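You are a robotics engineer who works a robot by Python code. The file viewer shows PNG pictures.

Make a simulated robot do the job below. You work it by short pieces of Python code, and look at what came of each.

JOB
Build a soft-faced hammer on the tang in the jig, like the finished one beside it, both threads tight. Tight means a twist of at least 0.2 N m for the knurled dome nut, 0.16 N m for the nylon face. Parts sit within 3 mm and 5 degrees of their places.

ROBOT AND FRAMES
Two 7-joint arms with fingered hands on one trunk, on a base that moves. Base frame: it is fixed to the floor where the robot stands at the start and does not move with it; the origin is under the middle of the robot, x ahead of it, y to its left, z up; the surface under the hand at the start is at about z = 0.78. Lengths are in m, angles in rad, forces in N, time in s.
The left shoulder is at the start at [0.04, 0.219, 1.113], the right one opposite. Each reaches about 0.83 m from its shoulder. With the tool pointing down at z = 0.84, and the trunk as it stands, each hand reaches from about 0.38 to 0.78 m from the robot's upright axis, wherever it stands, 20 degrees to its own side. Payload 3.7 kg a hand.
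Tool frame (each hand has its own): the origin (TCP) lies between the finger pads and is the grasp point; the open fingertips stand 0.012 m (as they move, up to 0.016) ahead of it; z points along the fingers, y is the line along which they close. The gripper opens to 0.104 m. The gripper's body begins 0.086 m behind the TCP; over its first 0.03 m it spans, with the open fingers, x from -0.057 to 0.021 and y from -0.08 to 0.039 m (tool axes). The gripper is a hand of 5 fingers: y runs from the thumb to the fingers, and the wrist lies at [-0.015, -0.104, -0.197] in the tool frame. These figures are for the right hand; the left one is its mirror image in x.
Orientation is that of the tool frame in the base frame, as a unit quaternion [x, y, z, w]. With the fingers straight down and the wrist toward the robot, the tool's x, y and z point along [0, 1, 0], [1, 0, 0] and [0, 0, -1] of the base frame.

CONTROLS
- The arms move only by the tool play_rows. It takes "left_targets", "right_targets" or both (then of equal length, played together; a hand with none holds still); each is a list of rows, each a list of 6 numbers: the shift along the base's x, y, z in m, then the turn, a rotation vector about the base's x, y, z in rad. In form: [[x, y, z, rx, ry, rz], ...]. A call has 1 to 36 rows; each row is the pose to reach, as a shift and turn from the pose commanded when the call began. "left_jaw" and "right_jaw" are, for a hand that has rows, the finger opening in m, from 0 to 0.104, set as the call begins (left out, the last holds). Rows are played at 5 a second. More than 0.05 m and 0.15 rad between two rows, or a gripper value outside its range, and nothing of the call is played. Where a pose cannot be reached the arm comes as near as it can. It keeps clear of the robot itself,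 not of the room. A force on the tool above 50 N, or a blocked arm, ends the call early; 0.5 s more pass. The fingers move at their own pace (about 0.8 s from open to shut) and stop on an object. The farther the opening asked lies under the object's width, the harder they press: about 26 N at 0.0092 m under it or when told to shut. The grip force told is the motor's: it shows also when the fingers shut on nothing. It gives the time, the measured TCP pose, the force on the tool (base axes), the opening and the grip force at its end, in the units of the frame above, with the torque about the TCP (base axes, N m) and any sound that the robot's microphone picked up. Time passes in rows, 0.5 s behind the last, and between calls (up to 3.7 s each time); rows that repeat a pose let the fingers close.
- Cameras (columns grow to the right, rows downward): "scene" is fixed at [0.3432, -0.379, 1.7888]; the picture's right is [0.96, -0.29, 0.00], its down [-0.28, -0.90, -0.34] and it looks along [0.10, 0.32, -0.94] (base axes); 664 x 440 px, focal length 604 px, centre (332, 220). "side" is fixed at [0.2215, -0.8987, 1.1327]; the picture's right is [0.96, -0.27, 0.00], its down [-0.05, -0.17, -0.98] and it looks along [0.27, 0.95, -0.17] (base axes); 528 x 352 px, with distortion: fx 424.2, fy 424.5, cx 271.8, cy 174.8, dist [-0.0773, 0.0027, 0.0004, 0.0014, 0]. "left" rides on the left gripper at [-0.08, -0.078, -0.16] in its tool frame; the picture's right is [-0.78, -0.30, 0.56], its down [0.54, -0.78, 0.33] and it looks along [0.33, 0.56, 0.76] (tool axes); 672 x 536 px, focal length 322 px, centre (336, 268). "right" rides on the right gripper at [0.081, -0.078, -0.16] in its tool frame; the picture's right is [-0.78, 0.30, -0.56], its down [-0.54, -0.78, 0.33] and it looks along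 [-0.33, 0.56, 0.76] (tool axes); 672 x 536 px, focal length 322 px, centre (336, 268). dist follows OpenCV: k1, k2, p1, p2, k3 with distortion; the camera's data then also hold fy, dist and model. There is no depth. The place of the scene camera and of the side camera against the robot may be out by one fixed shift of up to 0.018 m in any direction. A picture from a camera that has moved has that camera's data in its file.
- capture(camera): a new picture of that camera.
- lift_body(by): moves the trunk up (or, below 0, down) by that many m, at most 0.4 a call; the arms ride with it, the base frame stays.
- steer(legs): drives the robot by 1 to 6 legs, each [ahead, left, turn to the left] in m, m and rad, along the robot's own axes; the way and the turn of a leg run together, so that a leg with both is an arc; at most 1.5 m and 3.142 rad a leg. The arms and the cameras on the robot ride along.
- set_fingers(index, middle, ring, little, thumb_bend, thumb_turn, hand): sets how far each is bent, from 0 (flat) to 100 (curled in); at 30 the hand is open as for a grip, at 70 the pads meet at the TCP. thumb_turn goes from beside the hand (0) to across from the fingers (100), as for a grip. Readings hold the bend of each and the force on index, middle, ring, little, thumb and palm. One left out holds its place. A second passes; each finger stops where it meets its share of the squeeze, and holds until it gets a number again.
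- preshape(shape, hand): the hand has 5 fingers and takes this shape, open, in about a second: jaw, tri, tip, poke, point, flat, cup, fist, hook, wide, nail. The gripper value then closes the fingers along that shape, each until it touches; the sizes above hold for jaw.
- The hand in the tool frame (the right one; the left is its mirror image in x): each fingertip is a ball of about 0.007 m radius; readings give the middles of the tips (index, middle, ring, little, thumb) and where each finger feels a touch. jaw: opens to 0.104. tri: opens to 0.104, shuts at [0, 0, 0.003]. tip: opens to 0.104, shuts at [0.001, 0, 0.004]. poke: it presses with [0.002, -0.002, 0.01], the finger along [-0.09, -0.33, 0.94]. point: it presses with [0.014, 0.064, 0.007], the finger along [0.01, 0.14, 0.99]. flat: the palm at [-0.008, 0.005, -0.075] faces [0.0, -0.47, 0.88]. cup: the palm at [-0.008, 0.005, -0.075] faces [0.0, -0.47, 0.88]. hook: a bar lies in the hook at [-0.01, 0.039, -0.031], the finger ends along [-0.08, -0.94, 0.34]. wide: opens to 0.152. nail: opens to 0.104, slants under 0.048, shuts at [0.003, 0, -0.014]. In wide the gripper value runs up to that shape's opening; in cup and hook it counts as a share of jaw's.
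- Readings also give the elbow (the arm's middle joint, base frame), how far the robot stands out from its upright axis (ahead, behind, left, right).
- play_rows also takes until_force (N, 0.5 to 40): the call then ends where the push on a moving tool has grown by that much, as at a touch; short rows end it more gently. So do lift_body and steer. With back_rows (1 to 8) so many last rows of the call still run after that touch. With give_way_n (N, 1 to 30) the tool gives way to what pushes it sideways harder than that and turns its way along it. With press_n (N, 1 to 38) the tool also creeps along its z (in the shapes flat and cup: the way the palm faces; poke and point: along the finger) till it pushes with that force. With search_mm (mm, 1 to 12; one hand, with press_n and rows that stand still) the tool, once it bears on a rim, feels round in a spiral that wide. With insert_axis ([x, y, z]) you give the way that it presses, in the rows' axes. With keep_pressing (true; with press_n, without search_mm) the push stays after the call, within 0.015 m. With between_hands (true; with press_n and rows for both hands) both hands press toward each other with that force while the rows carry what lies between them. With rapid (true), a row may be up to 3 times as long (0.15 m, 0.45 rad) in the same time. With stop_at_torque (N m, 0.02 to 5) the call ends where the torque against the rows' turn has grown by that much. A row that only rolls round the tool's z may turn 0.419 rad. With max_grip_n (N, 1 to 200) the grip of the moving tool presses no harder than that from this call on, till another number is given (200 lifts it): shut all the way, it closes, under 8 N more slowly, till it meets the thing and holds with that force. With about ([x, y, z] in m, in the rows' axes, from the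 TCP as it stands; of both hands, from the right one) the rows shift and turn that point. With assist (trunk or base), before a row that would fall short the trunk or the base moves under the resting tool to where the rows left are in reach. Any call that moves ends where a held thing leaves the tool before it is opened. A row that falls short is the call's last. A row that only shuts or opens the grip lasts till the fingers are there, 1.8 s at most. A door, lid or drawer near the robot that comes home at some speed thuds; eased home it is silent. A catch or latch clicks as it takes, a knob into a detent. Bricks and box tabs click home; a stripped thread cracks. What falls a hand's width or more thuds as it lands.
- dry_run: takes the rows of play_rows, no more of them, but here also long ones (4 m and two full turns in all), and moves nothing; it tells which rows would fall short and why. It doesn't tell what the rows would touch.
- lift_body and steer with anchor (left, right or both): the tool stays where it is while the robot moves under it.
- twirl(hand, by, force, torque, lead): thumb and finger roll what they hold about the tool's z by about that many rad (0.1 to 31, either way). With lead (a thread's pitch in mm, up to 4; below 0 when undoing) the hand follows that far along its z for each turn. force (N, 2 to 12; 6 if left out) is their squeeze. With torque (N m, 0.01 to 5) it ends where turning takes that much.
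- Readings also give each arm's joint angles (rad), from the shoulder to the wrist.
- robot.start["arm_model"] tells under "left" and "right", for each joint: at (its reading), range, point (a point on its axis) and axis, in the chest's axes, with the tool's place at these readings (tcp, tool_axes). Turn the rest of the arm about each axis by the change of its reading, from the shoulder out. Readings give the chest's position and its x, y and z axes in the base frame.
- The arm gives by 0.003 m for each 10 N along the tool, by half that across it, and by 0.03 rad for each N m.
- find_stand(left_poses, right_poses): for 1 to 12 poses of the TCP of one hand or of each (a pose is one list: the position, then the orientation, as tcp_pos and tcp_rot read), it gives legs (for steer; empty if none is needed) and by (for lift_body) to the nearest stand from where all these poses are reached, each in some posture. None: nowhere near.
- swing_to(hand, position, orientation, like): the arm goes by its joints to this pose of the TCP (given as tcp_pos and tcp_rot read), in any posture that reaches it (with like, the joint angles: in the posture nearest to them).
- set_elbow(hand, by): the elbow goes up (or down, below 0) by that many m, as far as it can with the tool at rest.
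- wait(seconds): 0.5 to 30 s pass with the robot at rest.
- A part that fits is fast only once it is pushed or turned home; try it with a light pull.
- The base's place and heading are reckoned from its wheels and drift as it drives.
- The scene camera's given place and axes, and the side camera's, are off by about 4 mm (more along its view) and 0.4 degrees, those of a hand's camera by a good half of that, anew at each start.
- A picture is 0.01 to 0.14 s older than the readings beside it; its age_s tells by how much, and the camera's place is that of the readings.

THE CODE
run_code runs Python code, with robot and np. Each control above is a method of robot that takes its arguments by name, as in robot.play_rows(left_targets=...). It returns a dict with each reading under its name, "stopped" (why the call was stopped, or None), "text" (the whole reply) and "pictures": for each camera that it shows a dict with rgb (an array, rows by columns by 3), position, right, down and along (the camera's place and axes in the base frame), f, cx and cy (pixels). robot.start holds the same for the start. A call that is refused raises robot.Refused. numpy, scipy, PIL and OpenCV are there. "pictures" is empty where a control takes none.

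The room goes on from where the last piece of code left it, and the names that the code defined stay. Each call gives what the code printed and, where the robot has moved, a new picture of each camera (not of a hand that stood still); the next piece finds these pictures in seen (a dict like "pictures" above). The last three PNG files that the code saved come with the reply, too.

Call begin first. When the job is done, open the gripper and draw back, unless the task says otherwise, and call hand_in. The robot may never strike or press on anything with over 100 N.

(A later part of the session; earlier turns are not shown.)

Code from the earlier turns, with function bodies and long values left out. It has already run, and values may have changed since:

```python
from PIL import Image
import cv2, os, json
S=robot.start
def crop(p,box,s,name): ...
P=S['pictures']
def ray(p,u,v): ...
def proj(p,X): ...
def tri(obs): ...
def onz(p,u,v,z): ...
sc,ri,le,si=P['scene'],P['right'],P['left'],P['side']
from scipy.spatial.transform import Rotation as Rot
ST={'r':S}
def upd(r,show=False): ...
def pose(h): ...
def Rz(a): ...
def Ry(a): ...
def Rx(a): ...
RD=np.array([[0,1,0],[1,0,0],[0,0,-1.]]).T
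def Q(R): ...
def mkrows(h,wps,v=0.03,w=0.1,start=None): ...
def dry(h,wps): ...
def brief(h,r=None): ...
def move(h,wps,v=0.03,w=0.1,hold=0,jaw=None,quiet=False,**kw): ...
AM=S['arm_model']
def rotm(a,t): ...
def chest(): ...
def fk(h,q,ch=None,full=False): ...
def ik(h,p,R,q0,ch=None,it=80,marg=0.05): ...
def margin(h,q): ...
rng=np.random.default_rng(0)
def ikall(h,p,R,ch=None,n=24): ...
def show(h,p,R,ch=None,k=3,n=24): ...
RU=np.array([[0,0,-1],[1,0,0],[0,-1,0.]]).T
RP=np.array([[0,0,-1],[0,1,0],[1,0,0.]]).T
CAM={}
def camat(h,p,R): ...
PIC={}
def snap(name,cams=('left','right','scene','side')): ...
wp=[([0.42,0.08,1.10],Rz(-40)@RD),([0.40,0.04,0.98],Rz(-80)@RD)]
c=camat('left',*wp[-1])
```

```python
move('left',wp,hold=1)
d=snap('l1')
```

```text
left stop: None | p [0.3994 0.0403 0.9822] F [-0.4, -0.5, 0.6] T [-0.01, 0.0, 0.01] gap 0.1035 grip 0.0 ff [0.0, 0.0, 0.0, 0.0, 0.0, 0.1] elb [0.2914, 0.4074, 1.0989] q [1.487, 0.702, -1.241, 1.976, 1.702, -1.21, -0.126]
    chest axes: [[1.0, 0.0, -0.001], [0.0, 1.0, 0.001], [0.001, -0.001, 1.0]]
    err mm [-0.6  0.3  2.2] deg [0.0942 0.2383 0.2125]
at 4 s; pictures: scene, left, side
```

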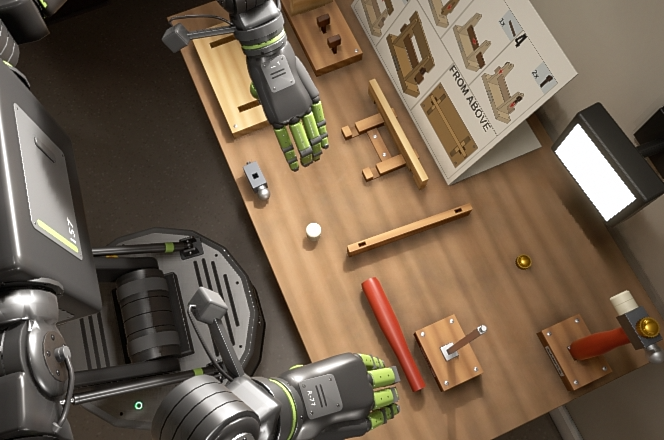

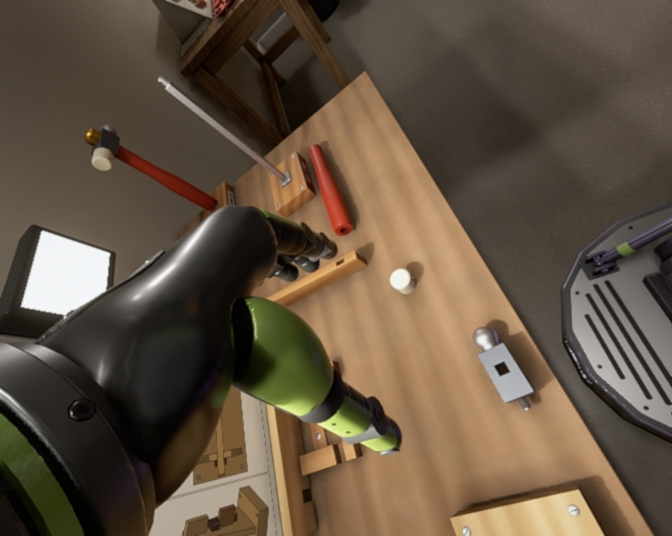

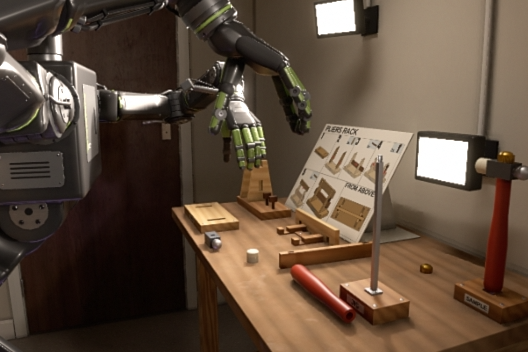

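```python
def brief(h,r=None):
    r=r or ST['r']
    print(h,'stop:',r['stopped'],'| p',np.array(r[h+'_tcp_pos']),'F',r[h+'_contact_force'],'T',r[h+'_ft_torque'],'gap',r[h+'_finger_gap'],'grip',r[h+'_grip_force'],'ff',r[h+'_finger forces'],'elb',r[h+'_elbow'],'q',r[h+'_joint angles'])
    for l in r['text'].strip().split('\n'):
        if not any(l.startswith(x) for x in ('left_','right_','clock','trunk travel','robot x','stands out','chest ')): print('   >',l)
brief('right')
R1=Rx(-30)@Rz(-80)@RD
wp=[([0.50,-0.13,0.92],R1)]
print(dry('left',wp))
c=camat('left',*wp[-1]);print(c['position'],R1)
for n,X in dict(head=[0.344,0.061,0.81],face=[0.412,-0.061,0.81],thick=[0.474,-0.172,0.8],top=[0.557,-0.316,1.04]).items(): print(n,proj(c,X))
R1=Rz(7)@Rx(-55)@RD
wp=[([0.47,-0.14,0.90],R1)]
print(dry('left',wp))
c=camat('left',*wp[-1]);print(c['position'],R1)
for n,X in dict(head=[0.344,0.061,0.81],face=[0.412,-0.061,0.81],thick=[0.474,-0.172,0.8],top=[0.557,-0.316,1.04]).items(): print(n,proj(c,X))
crop(PIC['l1']['left'],(280,130,400,250),8,'a.png')
crop(PIC['l1']['left'],(450,310,560,420),8,'b.png')
```

```text
right stop: None | p [ 0.3617 -0.3349  1.0847] F [0.5, 0.2, -1.1] T [0.01, 0.0, -0.03] gap 0.1038 grip 0.1 ff [0.1, 0.0, 0.0, 0.0, 0.0, 0.1] elb [0.0534, -0.5337, 1.1762] q [0.079, 1.73, 0.511, 2.238, -1.501, 1.44, -2.395]
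   > left joints allow a turn about the tool's z of: [2.793, -3.491]
every row is in reach
left fingertips at the last pose, as now bent (base frame): [[0.503, -0.181, 0.945], [0.52, -0.18, 0.943], [0.537, -0.176, 0.945], [0.552, -0.162, 0.959], [0.49, -0.08, 0.887]]
[0.4073 0.0039 1.0272] [[ 0.9848  0.1736  0.    ]
 [ 0.1504 -0.8529 -0.5   ]
 [-0.0868  0.4924 -0.866 ]]
head [3383.0661 3289.2515]
face [618.9793 536.2963]
thick [454.7714 375.1111]
top [249.6413 130.3341]
every row is in reach
left fingertips at the last pose, as now bent (base frame): [[0.528, -0.138, 0.902], [0.528, -0.129, 0.887], [0.527, -0.116, 0.875], [0.521, -0.092, 0.874], [0.411, -0.148, 0.897]]
[ 0.3827 -0.0653  1.0576] [[-0.0699  0.9925  0.0998]
 [ 0.5693  0.1219 -0.813 ]
 [-0.8192  0.     -0.5736]]
head [-238.225   809.1447]
face [187.4663 491.6446]
thick [336.2738 382.1655]
top [637.0878 100.1581]
at 4 s; pictures: scene, side, a.png, b.png
```

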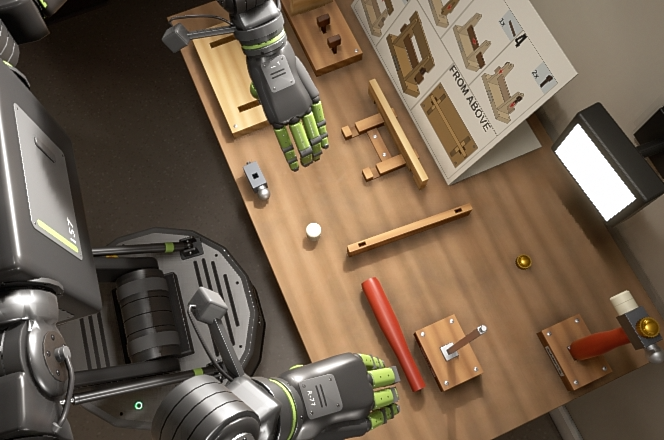

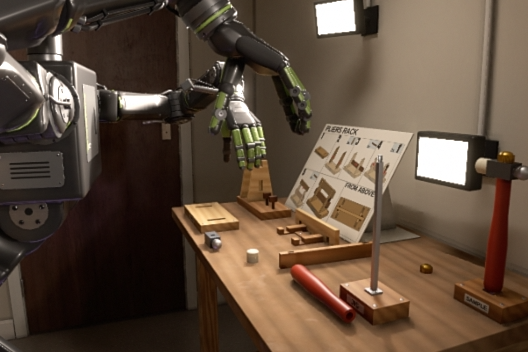

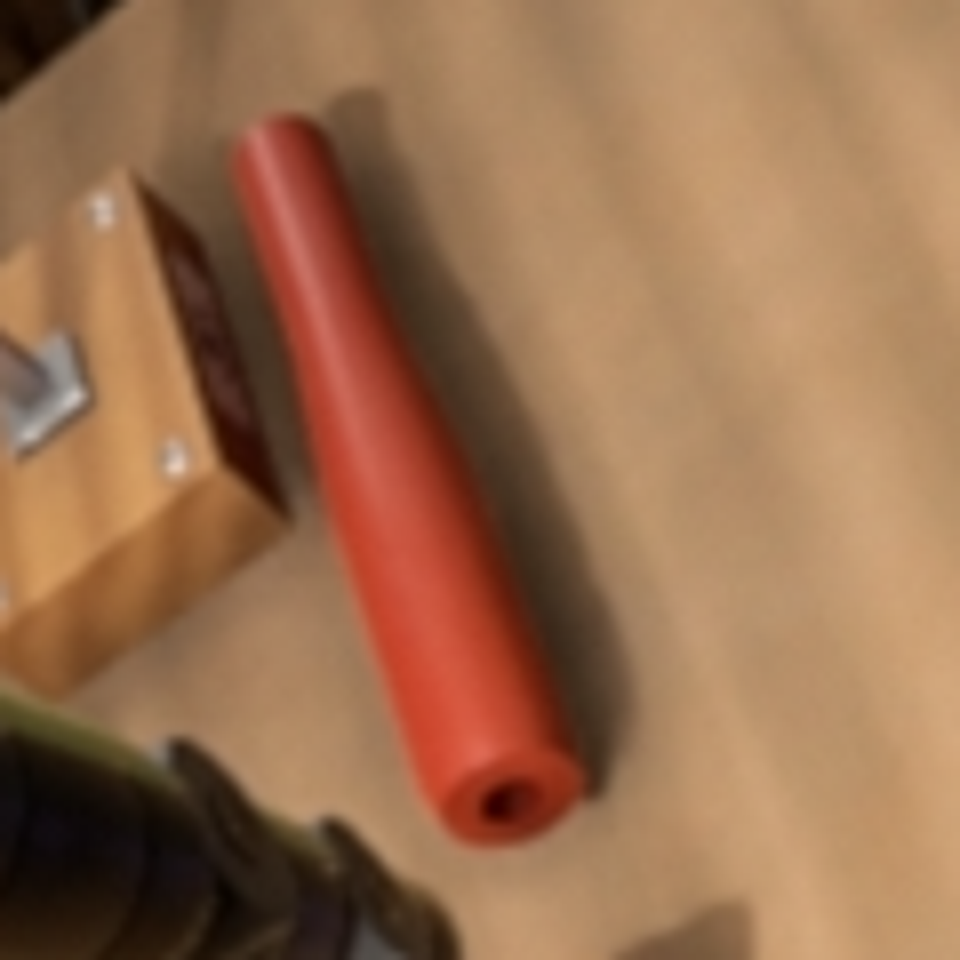

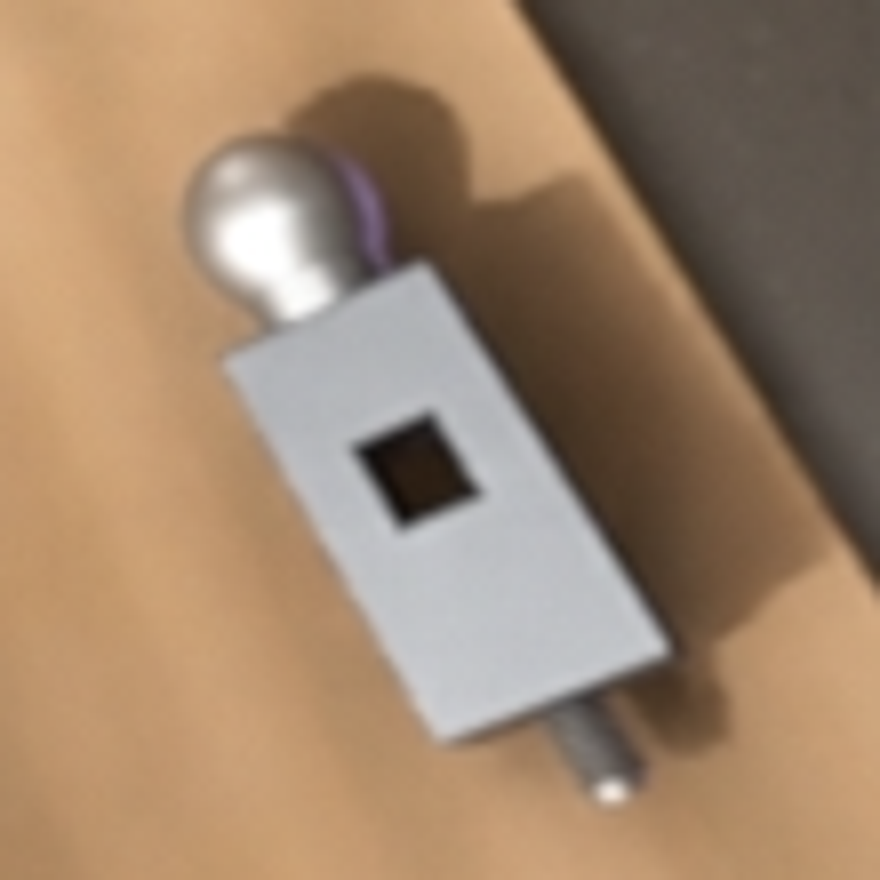

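```python
R1=Rx(-30)@Rz(-80)@RD
move('left',[([0.48,-0.13,0.93],R1)],hold=1)
d=snap('l2'); Image.fromarray(d['left']['rgb']).save('a.png')
R2=Rx(-15)@Rz(-40)@RD
wp=[([0.42,-0.02,0.93],R2)]
print(dry('left',wp))
move('left',wp,hold=1)
d=snap('l3')
```

```text
left stop: None | p [ 0.4772 -0.1283  0.9283] F [0.2, -0.1, 0.2] T [0.0, -0.01, 0.01] gap 0.1038 grip 0.1 ff [0.0, 0.0, 0.1, 0.1, 0.0, 0.0] elb [0.3169, 0.3097, 0.9928] q [1.138, 0.339, -1.173, 1.546, 1.684, -0.721, -0.483]
   > left joints allow a turn about the tool's z of: [2.443, -0.175]
    err mm [-2.8  1.7 -1.7] deg [-0.0015 -0.2885  0.0579]
every row is in reach
left fingertips at the last pose, as now bent (base frame): [[0.463, -0.062, 0.938], [0.475, -0.051, 0.934], [0.486, -0.038, 0.934], [0.494, -0.02, 0.949], [0.377, 0.015, 0.918]]
left stop: None | p [ 0.4205 -0.0206  0.93  ] F [0.9, -0.3, 0.1] T [0.01, 0.02, -0.01] gap 0.1038 grip 0.1 ff [0.0, 0.1, 0.1, 0.1, 0.1, 0.0] elb [0.2939, 0.3888, 1.0342] q [1.239, 0.621, -1.25, 2.142, 0.949, -1.105, 0.883]
   > left joints allow a turn about the tool's z of: [3.665, -2.269]
    err mm [ 0.5 -0.6  0. ] deg [-0.0105 -0.1563 -0.0015]
at 9 s; pictures: scene, left, side, a.png
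```

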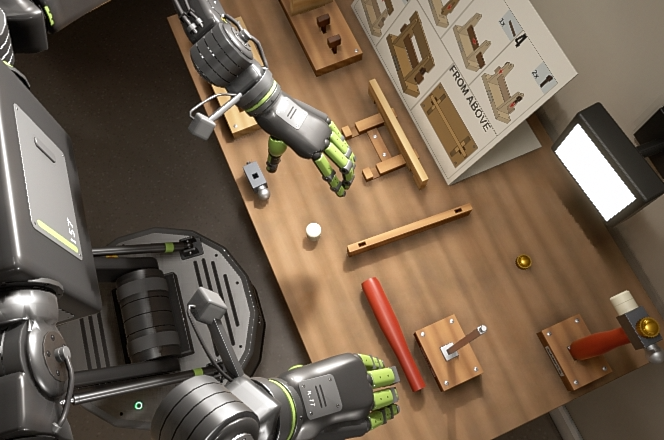

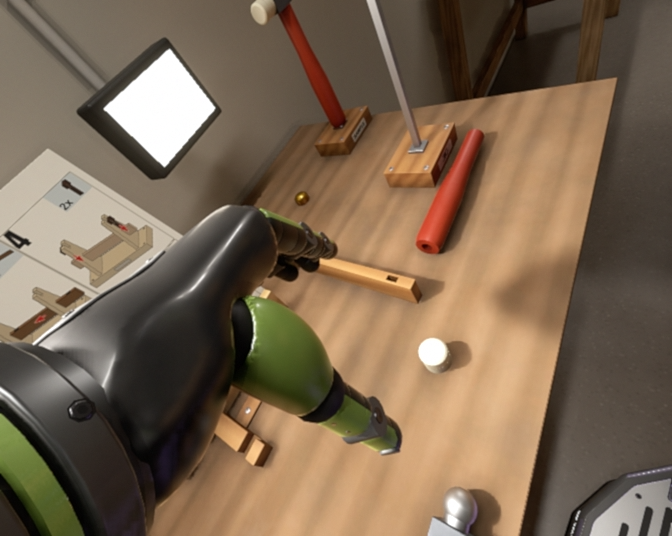

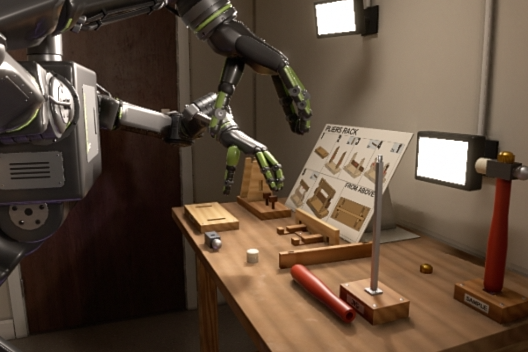

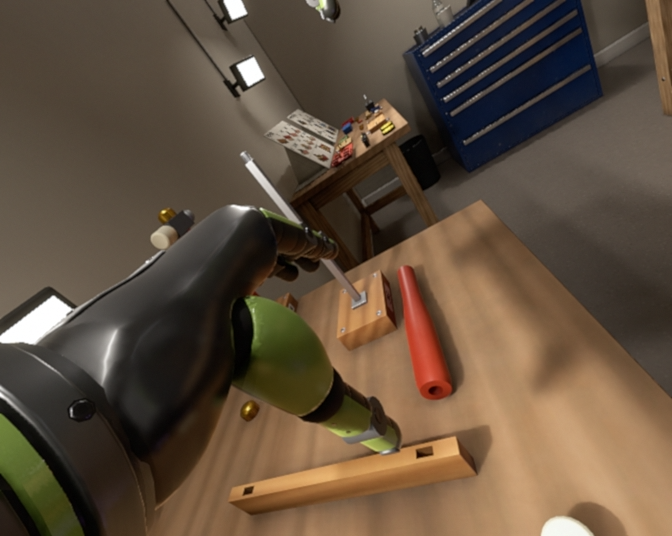

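```python
pT=np.array([0.40,-0.33,1.10]); RT=Rz(7)@RD
o=ikall('right',pT,RT,n=40)
for m,q,e in o[:12]: print(round(m,2),q.round(2),e.round(2))
q0=np.array(ST['r']['right_joint angles'])
q1,e=ik('right',pT,RT,[1.5,1.2,-1.2,2.1,1.4,-1.3,0.7]); print(q1,e)
for t in np.linspace(0,1,11):
    p,R,pts,_=fk('right',q0+(q1-q0)*t,full=True); print(round(t,1),p,pts[3],pts[5])
```

```text
0.44 [-0.06  1.89  0.53  2.07  1.75 -1.24  0.55] [ 0.06 -0.52  1.22]
0.44 [ 0.09  2.01  0.3   2.07  1.84 -1.1   0.52] [ 0.05 -0.5   1.26]
0.44 [-0.53  1.77  1.09  2.07  1.66 -1.41  0.58] [ 0.09 -0.53  1.18]
0.44 [-0.42  1.79  0.97  2.07  1.67 -1.39  0.57] [ 0.08 -0.52  1.19]
0.43 [ 1.82  1.38 -1.17  2.07  1.57 -1.58  0.58] [ 0.11 -0.53  1.14]
0.43 [ 1.8   1.37 -1.14  2.07 -1.57  1.58 -2.56] [ 0.12 -0.53  1.14]
0.38 [ 2.58  1.37 -2.01  2.07 -1.49  1.42 -2.56] [ 0.09 -0.53  1.18]
0.38 [ 1.62  1.35 -0.93  2.07  1.55 -1.63  0.58] [ 0.12 -0.52  1.13]
0.19 [ 1.23  1.21 -0.44  2.07  1.45 -1.82  0.57] [ 0.16 -0.51  1.09]
0.18 [ 0.17  2.36 -0.01  2.07 -0.98  0.75 -2.82] [ 0.02 -0.44  1.34]
0.16 [ 1.2   1.19 -0.4   2.07 -1.71  1.84 -2.58] [ 0.16 -0.51  1.09]
0.12 [ 1.16  1.16 -0.34  2.07 -1.73  1.88 -2.58] [ 0.17 -0.51  1.08]
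[ 1.7264  1.3659 -1.0587  2.0715  1.5607 -1.6002  0.5839] 5.043312761168405e-05
0.0 [ 0.3593 -0.3325  1.0865] [ 0.0519 -0.5299  1.1763] [ 0.2551 -0.3476  1.284 ]
0.1 [ 0.3586 -0.2418  1.1255] [ 0.0464 -0.5323  1.164 ] [ 0.2536 -0.3616  1.2826]
0.2 [ 0.3552 -0.1864  1.2102] [ 0.0448 -0.534   1.1516] [ 0.2537 -0.3731  1.2803]
0.3 [ 0.3606 -0.1867  1.3102] [ 0.047  -0.5351  1.1398] [ 0.2556 -0.3816  1.2778]
0.4 [ 0.3833 -0.2376  1.387 ] [ 0.0526 -0.5355  1.1298] [ 0.2594 -0.387   1.2757]
0.5 [ 0.4227 -0.3114  1.4129] [ 0.0611 -0.5353  1.1222] [ 0.2648 -0.3891  1.2746]
0.6 [ 0.4674 -0.3741  1.3821] [ 0.0718 -0.5345  1.1177] [ 0.2714 -0.3879  1.2751]
0.7 [ 0.4992 -0.4024  1.3102] [ 0.0838 -0.533   1.1168] [ 0.2787 -0.3837  1.2776]
0.8 [ 0.5013 -0.3937  1.2236] [ 0.0962 -0.531   1.1197] [ 0.286  -0.3769  1.2821]
0.9 [ 0.4663 -0.3625  1.1479] [ 0.1081 -0.5284  1.1266] [ 0.2926 -0.368   1.2888]
1.0 [ 0.4  -0.33  1.1 ] [ 0.1185 -0.5253  1.1371] [ 0.2982 -0.3575  1.2973]
at 9 s; pictures: none, as the robot has not moved
```

```python
r=upd(robot.swing_to(hand='right',position=pT.tolist(),orientation=Q(RT),like=q1.tolist())); brief('right')
d=snap('r1')
```

```text
right stop: None | p [ 0.4003 -0.3287  1.1002] F [-0.2, -0.5, 0.3] T [-0.03, 0.01, -0.04] gap 0.1036 grip 0.2 ff [0.0, 0.1, 0.0, 0.0, 0.1, 0.1] elb [0.1253, -0.5274, 1.1326] q [1.543, 1.354, -0.866, 2.096, 1.532, -1.63, 0.597]
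at 15 s; pictures: scene, right, side
```

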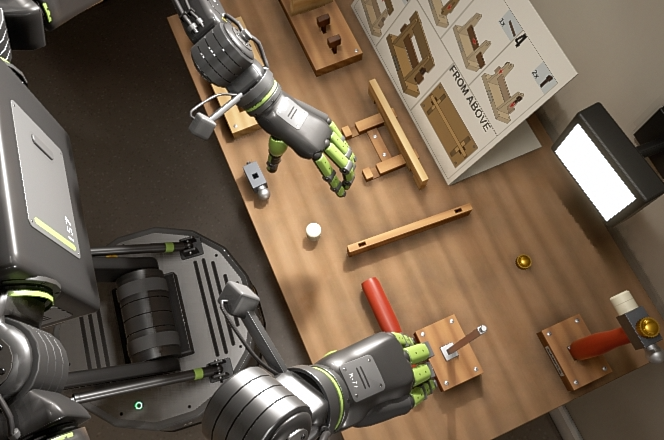

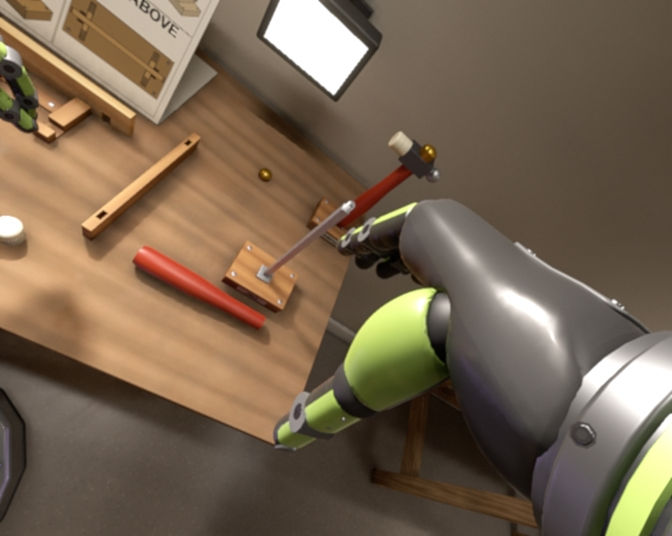

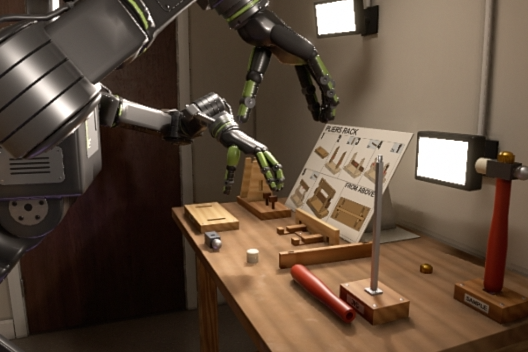

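```python
wp=[([0.42,-0.33,0.93],Rz(7)@RD)]
print(dry('right',wp+[([0.44,-0.42,0.96],Rz(75)@RD)]))
move('right',wp,hold=1); d=snap('r2'); Image.fromarray(d['right']['rgb']).save('a.png')
move('right',[([0.42,-0.38,0.95],Rz(40)@RD),([0.46,-0.42,0.96],Rz(75)@RD)],hold=1); d=snap('r3')
```

```text
every row is in reach
right fingertips at the last pose, as now bent (base frame): [[0.449, -0.364, 0.957], [0.465, -0.367, 0.956], [0.482, -0.371, 0.96], [0.496, -0.377, 0.979], [0.425, -0.478, 0.958]]
right stop: None | p [ 0.4194 -0.3314  0.9272] F [0.0, -0.4, 0.4] T [0.01, 0.01, 0.04] gap 0.1036 grip 0.0 ff [0.0, 0.0, 0.1, 0.0, 0.0, 0.0] elb [0.0814, -0.5329, 1.1136] q [1.126, 1.496, -1.094, 2.217, 1.176, -1.087, 0.679]
   > right joints allow a turn about the tool's z of: [2.269, -3.491]
    err mm [-0.6 -1.4 -2.8] deg [ 0.0759  0.0858 -0.0292]
right stop: None | p [ 0.4593 -0.4208  0.9619] F [0.7, 0.6, -0.2] T [-0.03, -0.05, 0.0] gap 0.1036 grip 0.0 ff [0.1, 0.0, 0.0, 0.1, 0.0, 0.0] elb [0.1579, -0.5122, 1.0945] q [1.244, 1.227, -0.986, 1.307, 2.009, -1.59, -1.203]
   > right joints allow a turn about the tool's z of: [4.189, -1.745]
    err mm [-0.7 -0.8  1.9] deg [0.2421 0.0837 0.1816]
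at 20 s; pictures: scene, right, side, a.png
```

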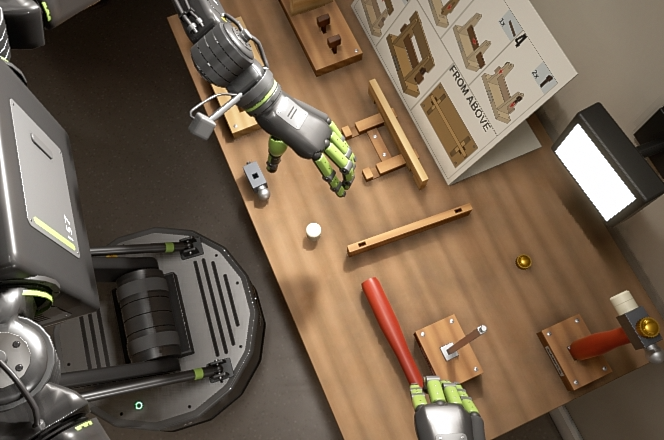

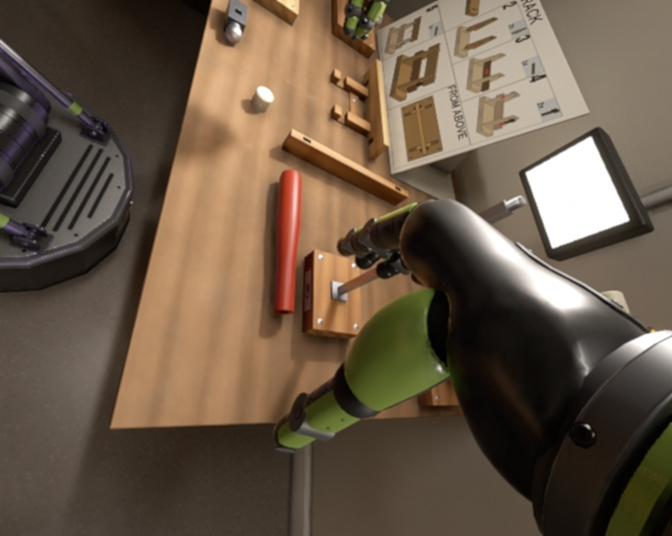

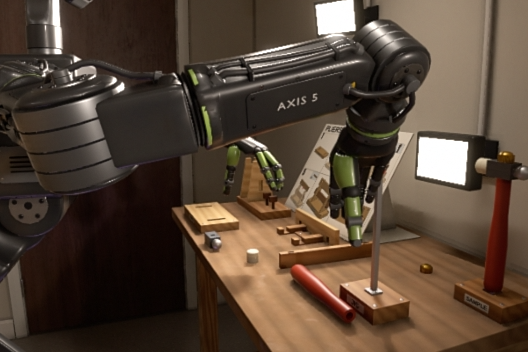

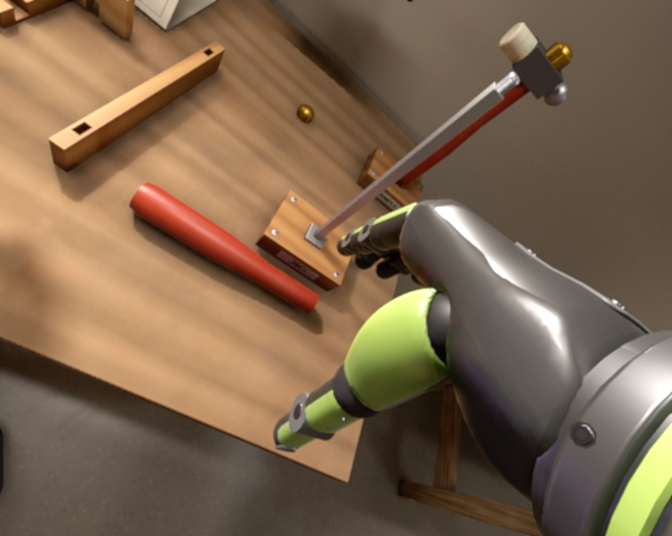

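```python
wp=[([0.42,-0.38,0.98],Rz(40)@RD),([0.42,-0.33,1.06],Rz(7)@RD),([0.44,-0.30,1.12],Rz(7)@RD),([0.52,-0.34,1.12],Rz(7)@RD)]
print(dry('right',wp))
move('right',wp,hold=1); d=snap('r4'); Image.fromarray(d['right']['rgb']).save('a.png')
wp=[([0.45,-0.30,1.15],Rz(7)@RD),([0.47,-0.30,1.12],Rz(7)@RP)]
print(dry('right',wp))
```

```text
every row is in reach
right fingertips at the last pose, as now bent (base frame): [[0.578, -0.326, 1.118], [0.581, -0.343, 1.117], [0.583, -0.36, 1.121], [0.583, -0.375, 1.14], [0.462, -0.346, 1.119]]
right stop: None | p [ 0.5228 -0.3394  1.1216] F [-0.1, 0.0, -0.9] T [0.03, 0.02, 0.0] gap 0.1036 grip 0.0 ff [0.0, 0.0, 0.1, 0.1, 0.1, 0.1] elb [0.2166, -0.4821, 1.142] q [1.642, 1.026, -0.977, 1.606, 1.349, -1.637, 0.38]
   > right joints allow a turn about the tool's z of: [2.269, -1.396]
    err mm [2.8 0.6 1.6] deg [-0.495   0.132   0.1325]
every row is in reach
right fingertips at the last pose, as now bent (base frame): [[0.464, -0.242, 1.113], [0.465, -0.241, 1.13], [0.461, -0.241, 1.147], [0.443, -0.246, 1.162], [0.477, -0.358, 1.119]]
at 24 s; pictures: scene, right, side, a.png
```

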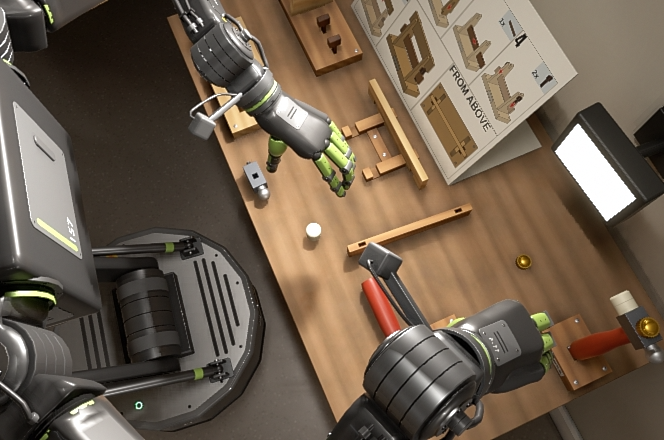

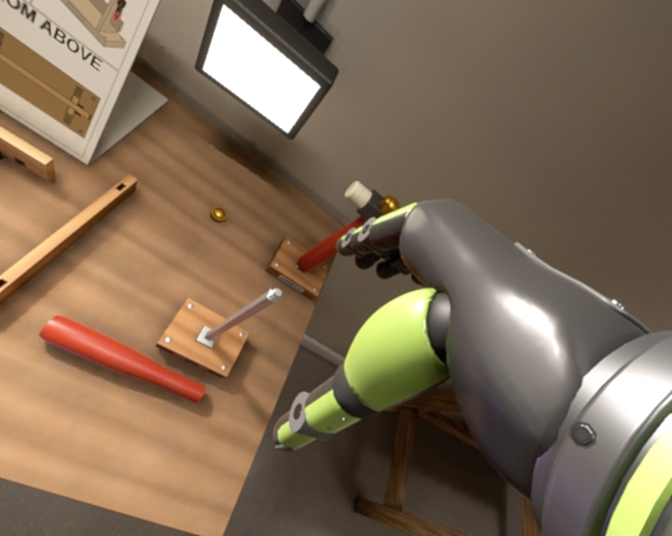

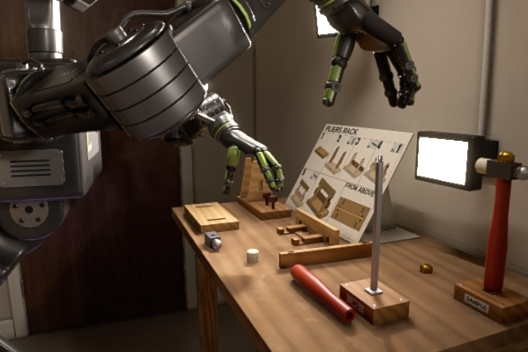

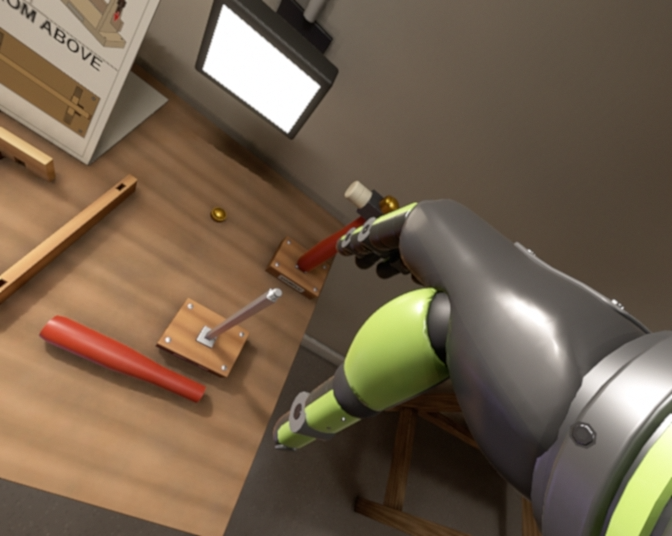

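```python
move('right',wp,hold=1); d=snap('r5'); Image.fromarray(d['right']['rgb']).save('a.png')
wp=[([0.48,-0.32,0.97],Rz(7)@RP)]
print(dry('right',wp))
move('right',wp,hold=1); d=snap('r6')
```

```text
right stop: None | p [ 0.4681 -0.2987  1.1193] F [0.4, 0.5, 1.0] T [0.04, 0.04, 0.0] gap 0.1036 grip 0.1 ff [0.0, 0.0, 0.0, 0.0, 0.0, 0.0] elb [0.0167, -0.5365, 1.0968] q [1.991, 1.724, -1.866, 2.169, 2.763, -0.342, -2.723]
   > right joints allow a turn about the tool's z of: [0.0, -2.443]
    err mm [-1.9  1.3 -0.7] deg [0.2326 0.1765 0.2133]
right hand would fall short: row 1 (row 1: joint 3, 7 at its end (1 is at the shoulder); short by 0.068 m and 0.0 rad; another posture of the arm reaches the last pose; with assist the robot looks for a place from which the rows are in reach)
right fingertips at the last pose, as now bent (base frame): [[0.476, -0.263, 0.964], [0.477, -0.262, 0.981], [0.473, -0.262, 0.998], [0.454, -0.267, 1.013], [0.489, -0.379, 0.97]]
right stop: None | p [ 0.4716 -0.3114  1.0362] F [-0.2, 0.5, 0.1] T [-0.02, 0.0, 0.0] gap 0.1036 grip 0.1 ff [0.0, 0.0, 0.1, 0.1, 0.1, 0.0] elb [0.0114, -0.5296, 1.0464] q [2.487, 1.829, -2.546, 2.108, 2.817, -0.391, -3.026]
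   > right hand out of reach, approached as far as the arm can: row 4 (row 4: joint 3, 7 at its end (1 is at the shoulder); short by 0.017 m and 0.0 rad)
   > right joints allow a turn about the tool's z of: [0.0, -3.491]
    err mm [-8.4  8.6 66.2] deg [-0.2576  0.2279 -0.1052]
at 31 s; pictures: scene, right, side, a.png
```

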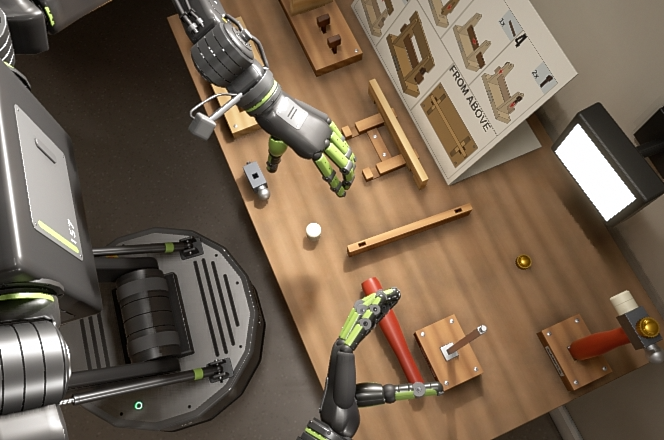

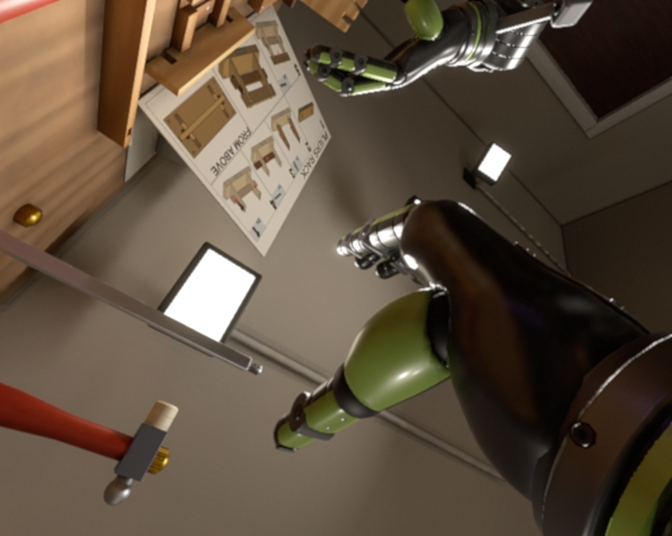

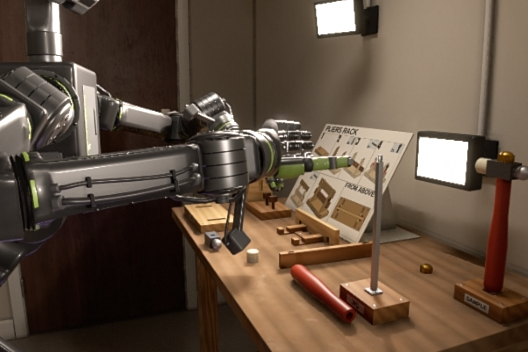

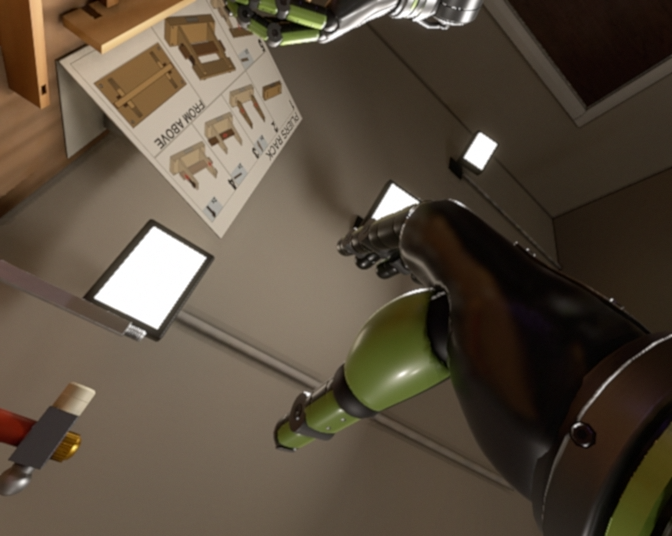

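```python
_move=move
def move(h,wps,v=0.03,w=0.1,check=True,**kw):
    if check:
        t=robot.dry_run(**{h+'_targets':mkrows(h,wps,v,w)})['text']
        if 'every row is in reach' not in t: raise RuntimeError(t)
    return _move(h,wps,v=v,w=w,**kw)
from PIL import ImageDraw
# first guesses from start pictures
def s4(x,y): return (340+x/4-0.375,230+y/4-0.375)
def r4(x,y): return (110+x/4-0.375,60+y/4-0.375)
F0={}
F0['s1']=tri([(sc,*s4(330,416)),(ri,*r4(502,737))])[0]
F0['s2']=tri([(sc,*s4(447,364)),(ri,*r4(550,632))])[0]
F0['s3']=tri([(sc,*s4(543,556)),(ri,*r4(732,731))])[0]
F0['s4']=tri([(sc,*s4(426,611)),(ri,*r4(695,834))])[0]
F0['m1']=tri([(sc,362,244),(ri,96,193),(le,549,294)])[0]
F0['m2']=tri([(sc,457.5,210),(ri,171.5,113.5),(le,477,214)])[0]
F0['corner']=tri([(ri,305,403),(PIC['l1']['left'],366,71),(PIC['l3']['left'],616,77)])[0]
F0['top']=np.array([0.5567,-0.3158,1.043])
F0['hole']=tri([(le,490,441),(PIC['l1']['left'],502,369)])[0]
F0['nut']=np.array([0.731,-0.214,0.797])
F0['face']=tri([(le,546,355),(PIC['l3']['left'],433,352)])[0]
print(F0)
VIEWS=[('s0','scene'),('s0','side'),('s0','left'),('l1','left'),('l2','left'),('l3','left'),('s0','right'),('r1','right'),('r2','right'),('r3','right'),('r4','right'),('r5','right'),('r6','right')]
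def patch(img,uv,hw=8,s=8):
    M=np.array([[s,0,hw*s-uv[0]*s],[0,s,hw*s-uv[1]*s]],float)
    return cv2.warpAffine(img,M,(2*hw*s,2*hw*s),flags=cv2.INTER_CUBIC)
def montage(views,feats,getuv,name,hw=8,s=7):
    W=2*hw*s; im=Image.new('RGB',(W*len(feats),W*len(views))); dr=ImageDraw.Draw(im)
    for i,v in enumerate(views):
        for j,f in enumerate(feats):
            uv=getuv(v,f)
            if uv is None or not(0<uv[0]<672 and 0<uv[1]<536): continue
            im.paste(Image.fromarray(patch(PIC[v[0]][v[1]]['rgb'],uv,hw,s)),(j*W,i*W))
            cx,cy=j*W+W//2,i*W+W//2
            dr.line([cx-5,cy,cx+5,cy],fill=(0,255,255));dr.line([cx,cy-5,cx,cy+5],fill=(0,255,255))
            dr.text((j*W+2,i*W+2),v[0]+v[1][:2]+' '+f,fill=(0,255,0))
    im.save(name)
montage(VIEWS[:6],list(F0),lambda v,f:proj(PIC[v[0]][v[1]],F0[f]),'a.png')
montage(VIEWS[6:],list(F0),lambda v,f:proj(PIC[v[0]][v[1]],F0[f]),'b.png')
```

```text
{'s1': array([ 0.5245, -0.2762,  0.8234]), 's2': array([ 0.5776, -0.2703,  0.8181]), 's3': array([ 0.5864, -0.3511,  0.819 ]), 's4': array([ 0.5353, -0.3566,  0.8202]), 'm1': array([ 0.4786, -0.1124,  0.8328]), 'm2': array([ 0.6509, -0.1022,  0.8283]), 'corner': array([ 0.3762, -0.487 ,  0.7823]), 'top': array([ 0.5567, -0.3158,  1.043 ]), 'hole': array([0.3462, 0.0613, 0.7924]), 'nut': array([ 0.731, -0.214,  0.797]), 'face': array([ 0.4176, -0.0662,  0.7891])}
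at 31 s; pictures: a.png, b.png
```

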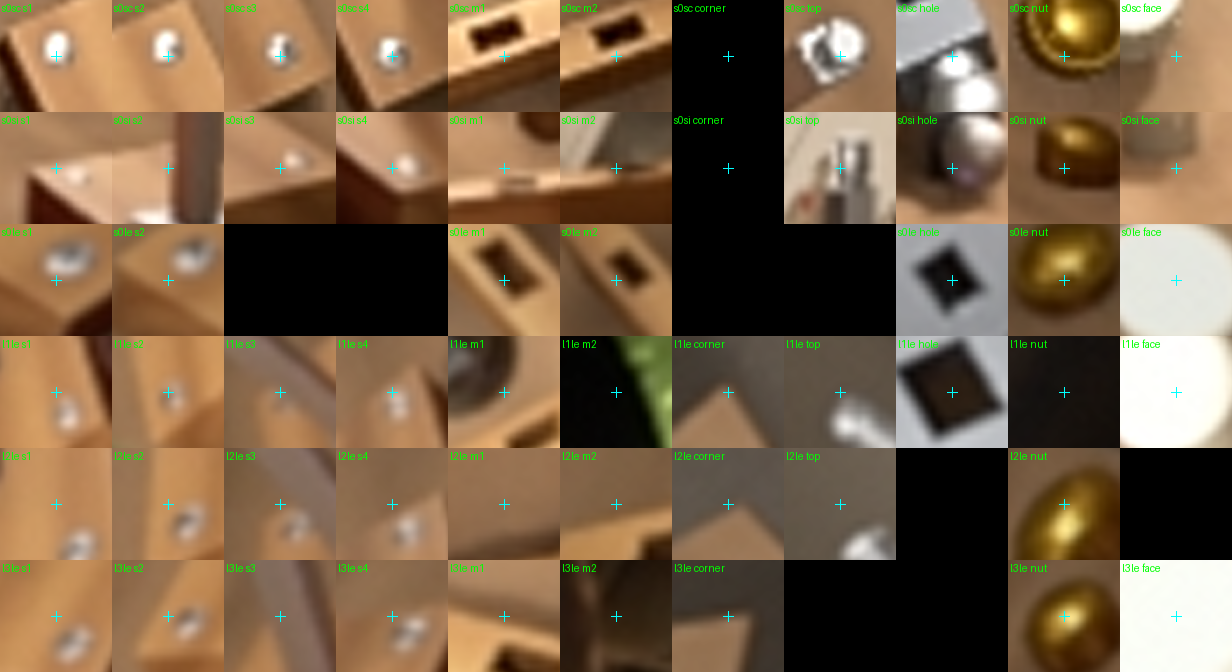

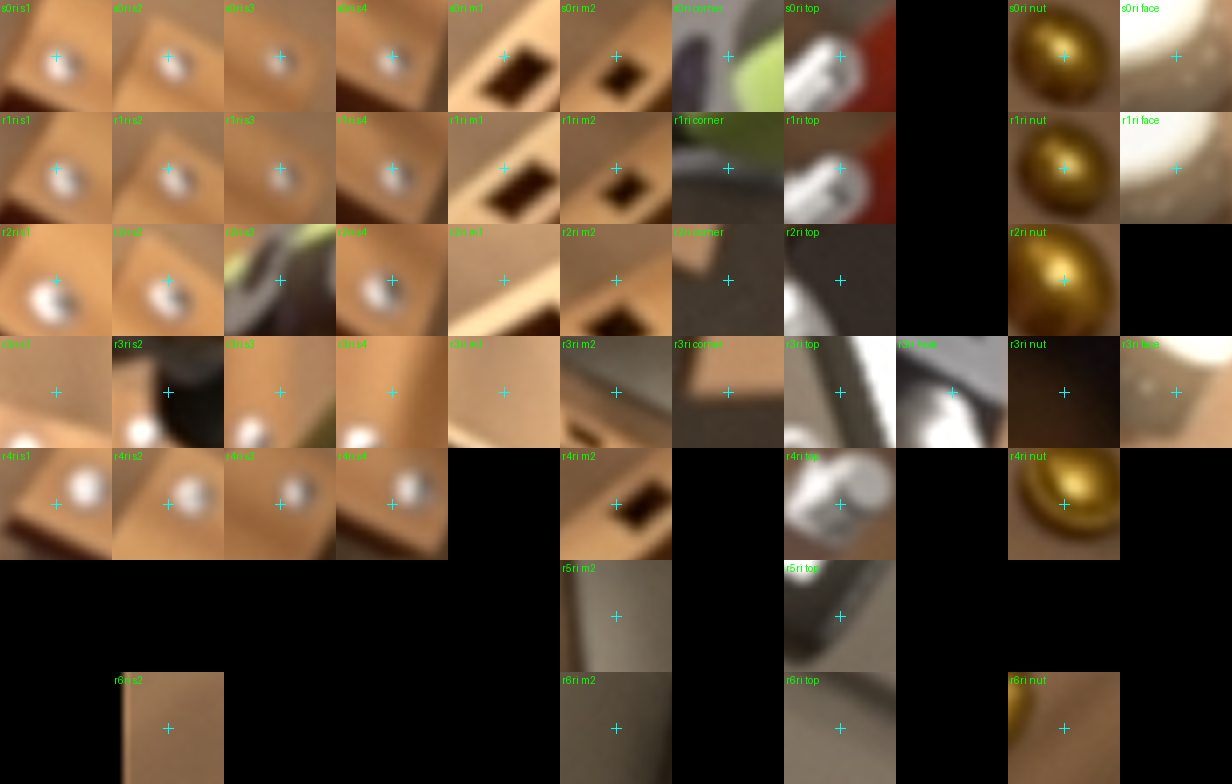

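```python
def V(n): return PIC[n]['left' if n[0]=='l' else 'right']
G={'s1':[('r2',275.5,232.5),('r3',321,264),('r4',166.5,338)],'s2':[('r2',293.5,200.5),('r3',355,265),('r4',191,307)],
's3':[('r3',356,324.5),('r4',243,335)],'s4':[('r2',335,273.5),('r3',319.5,321),('r4',224,368)],
'm1':[('r2',81.5,128),('r3',303,140),('l2',424.5,452),('l3',393,279)],'m2':[('r2',208,51.5),('r3',397,191),('r4',120.5,185.5),('l2',248,490)],
'corner':[('r2',348.5,482),('r3',111,428),('l1',366,71.5),('l2',481.5,200),('l3',616,77.5)],
'top':[('r2',515,77),('r3',521,201),('r4',277,292.5),('r5',143,334),('r6',260,370),('l1',161,79.5),('l2',244,153.5)],
'hole':[('l1',502,369),('r3',240,10)],'nut':[('r2',305,113),('r4',218.5,214),('r6',28,215),('l2',249,410),('l3',302,198.5)],
'face':[('r3',264.5,94),('l1',400,278),('l3',433,352),('r1',8,226)]}
for f,o in G.items():
    X,e=tri([(V(n),u,v) for n,u,v in o]); F0[f]=X; print(f,X,e)
montage(VIEWS[:6],list(F0),lambda v,f:proj(PIC[v[0]][v[1]],F0[f]),'a.png',hw=10,s=6)
montage(VIEWS[6:],list(F0),lambda v,f:proj(PIC[v[0]][v[1]],F0[f]),'b.png',hw=10,s=6)
```

```text
s1 [ 0.5389 -0.2799  0.7941] [3.0, 2.3, 3.6]
s2 [ 0.583  -0.2742  0.8082] [0.5, 1.1, 1.6]
s3 [ 0.5913 -0.356   0.8099] [2.9, 2.9]
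s4 [ 0.5421 -0.3613  0.8046] [1.9, 2.2, 1.4]
m1 [ 0.4806 -0.1121  0.8138] [4.3, 5.0, 1.7, 1.8]
m2 [ 0.6606 -0.1012  0.8111] [2.8, 4.2, 3.9, 3.1]
corner [ 0.3742 -0.4868  0.78  ] [2.3, 0.9, 0.9, 2.2, 1.5]
top [ 0.562  -0.3191  1.0358] [2.6, 0.8, 2.1, 2.7, 2.0, 1.5, 2.8]
hole [0.3445 0.0635 0.8104] [0.1, 0.1]
nut [ 0.7412 -0.2149  0.7844] [4.1, 4.7, 5.2, 1.4, 4.5]
face [ 0.4132 -0.0617  0.8043] [2.1, 0.5, 1.4, 3.0]
at 31 s; pictures: a.png, b.png
```

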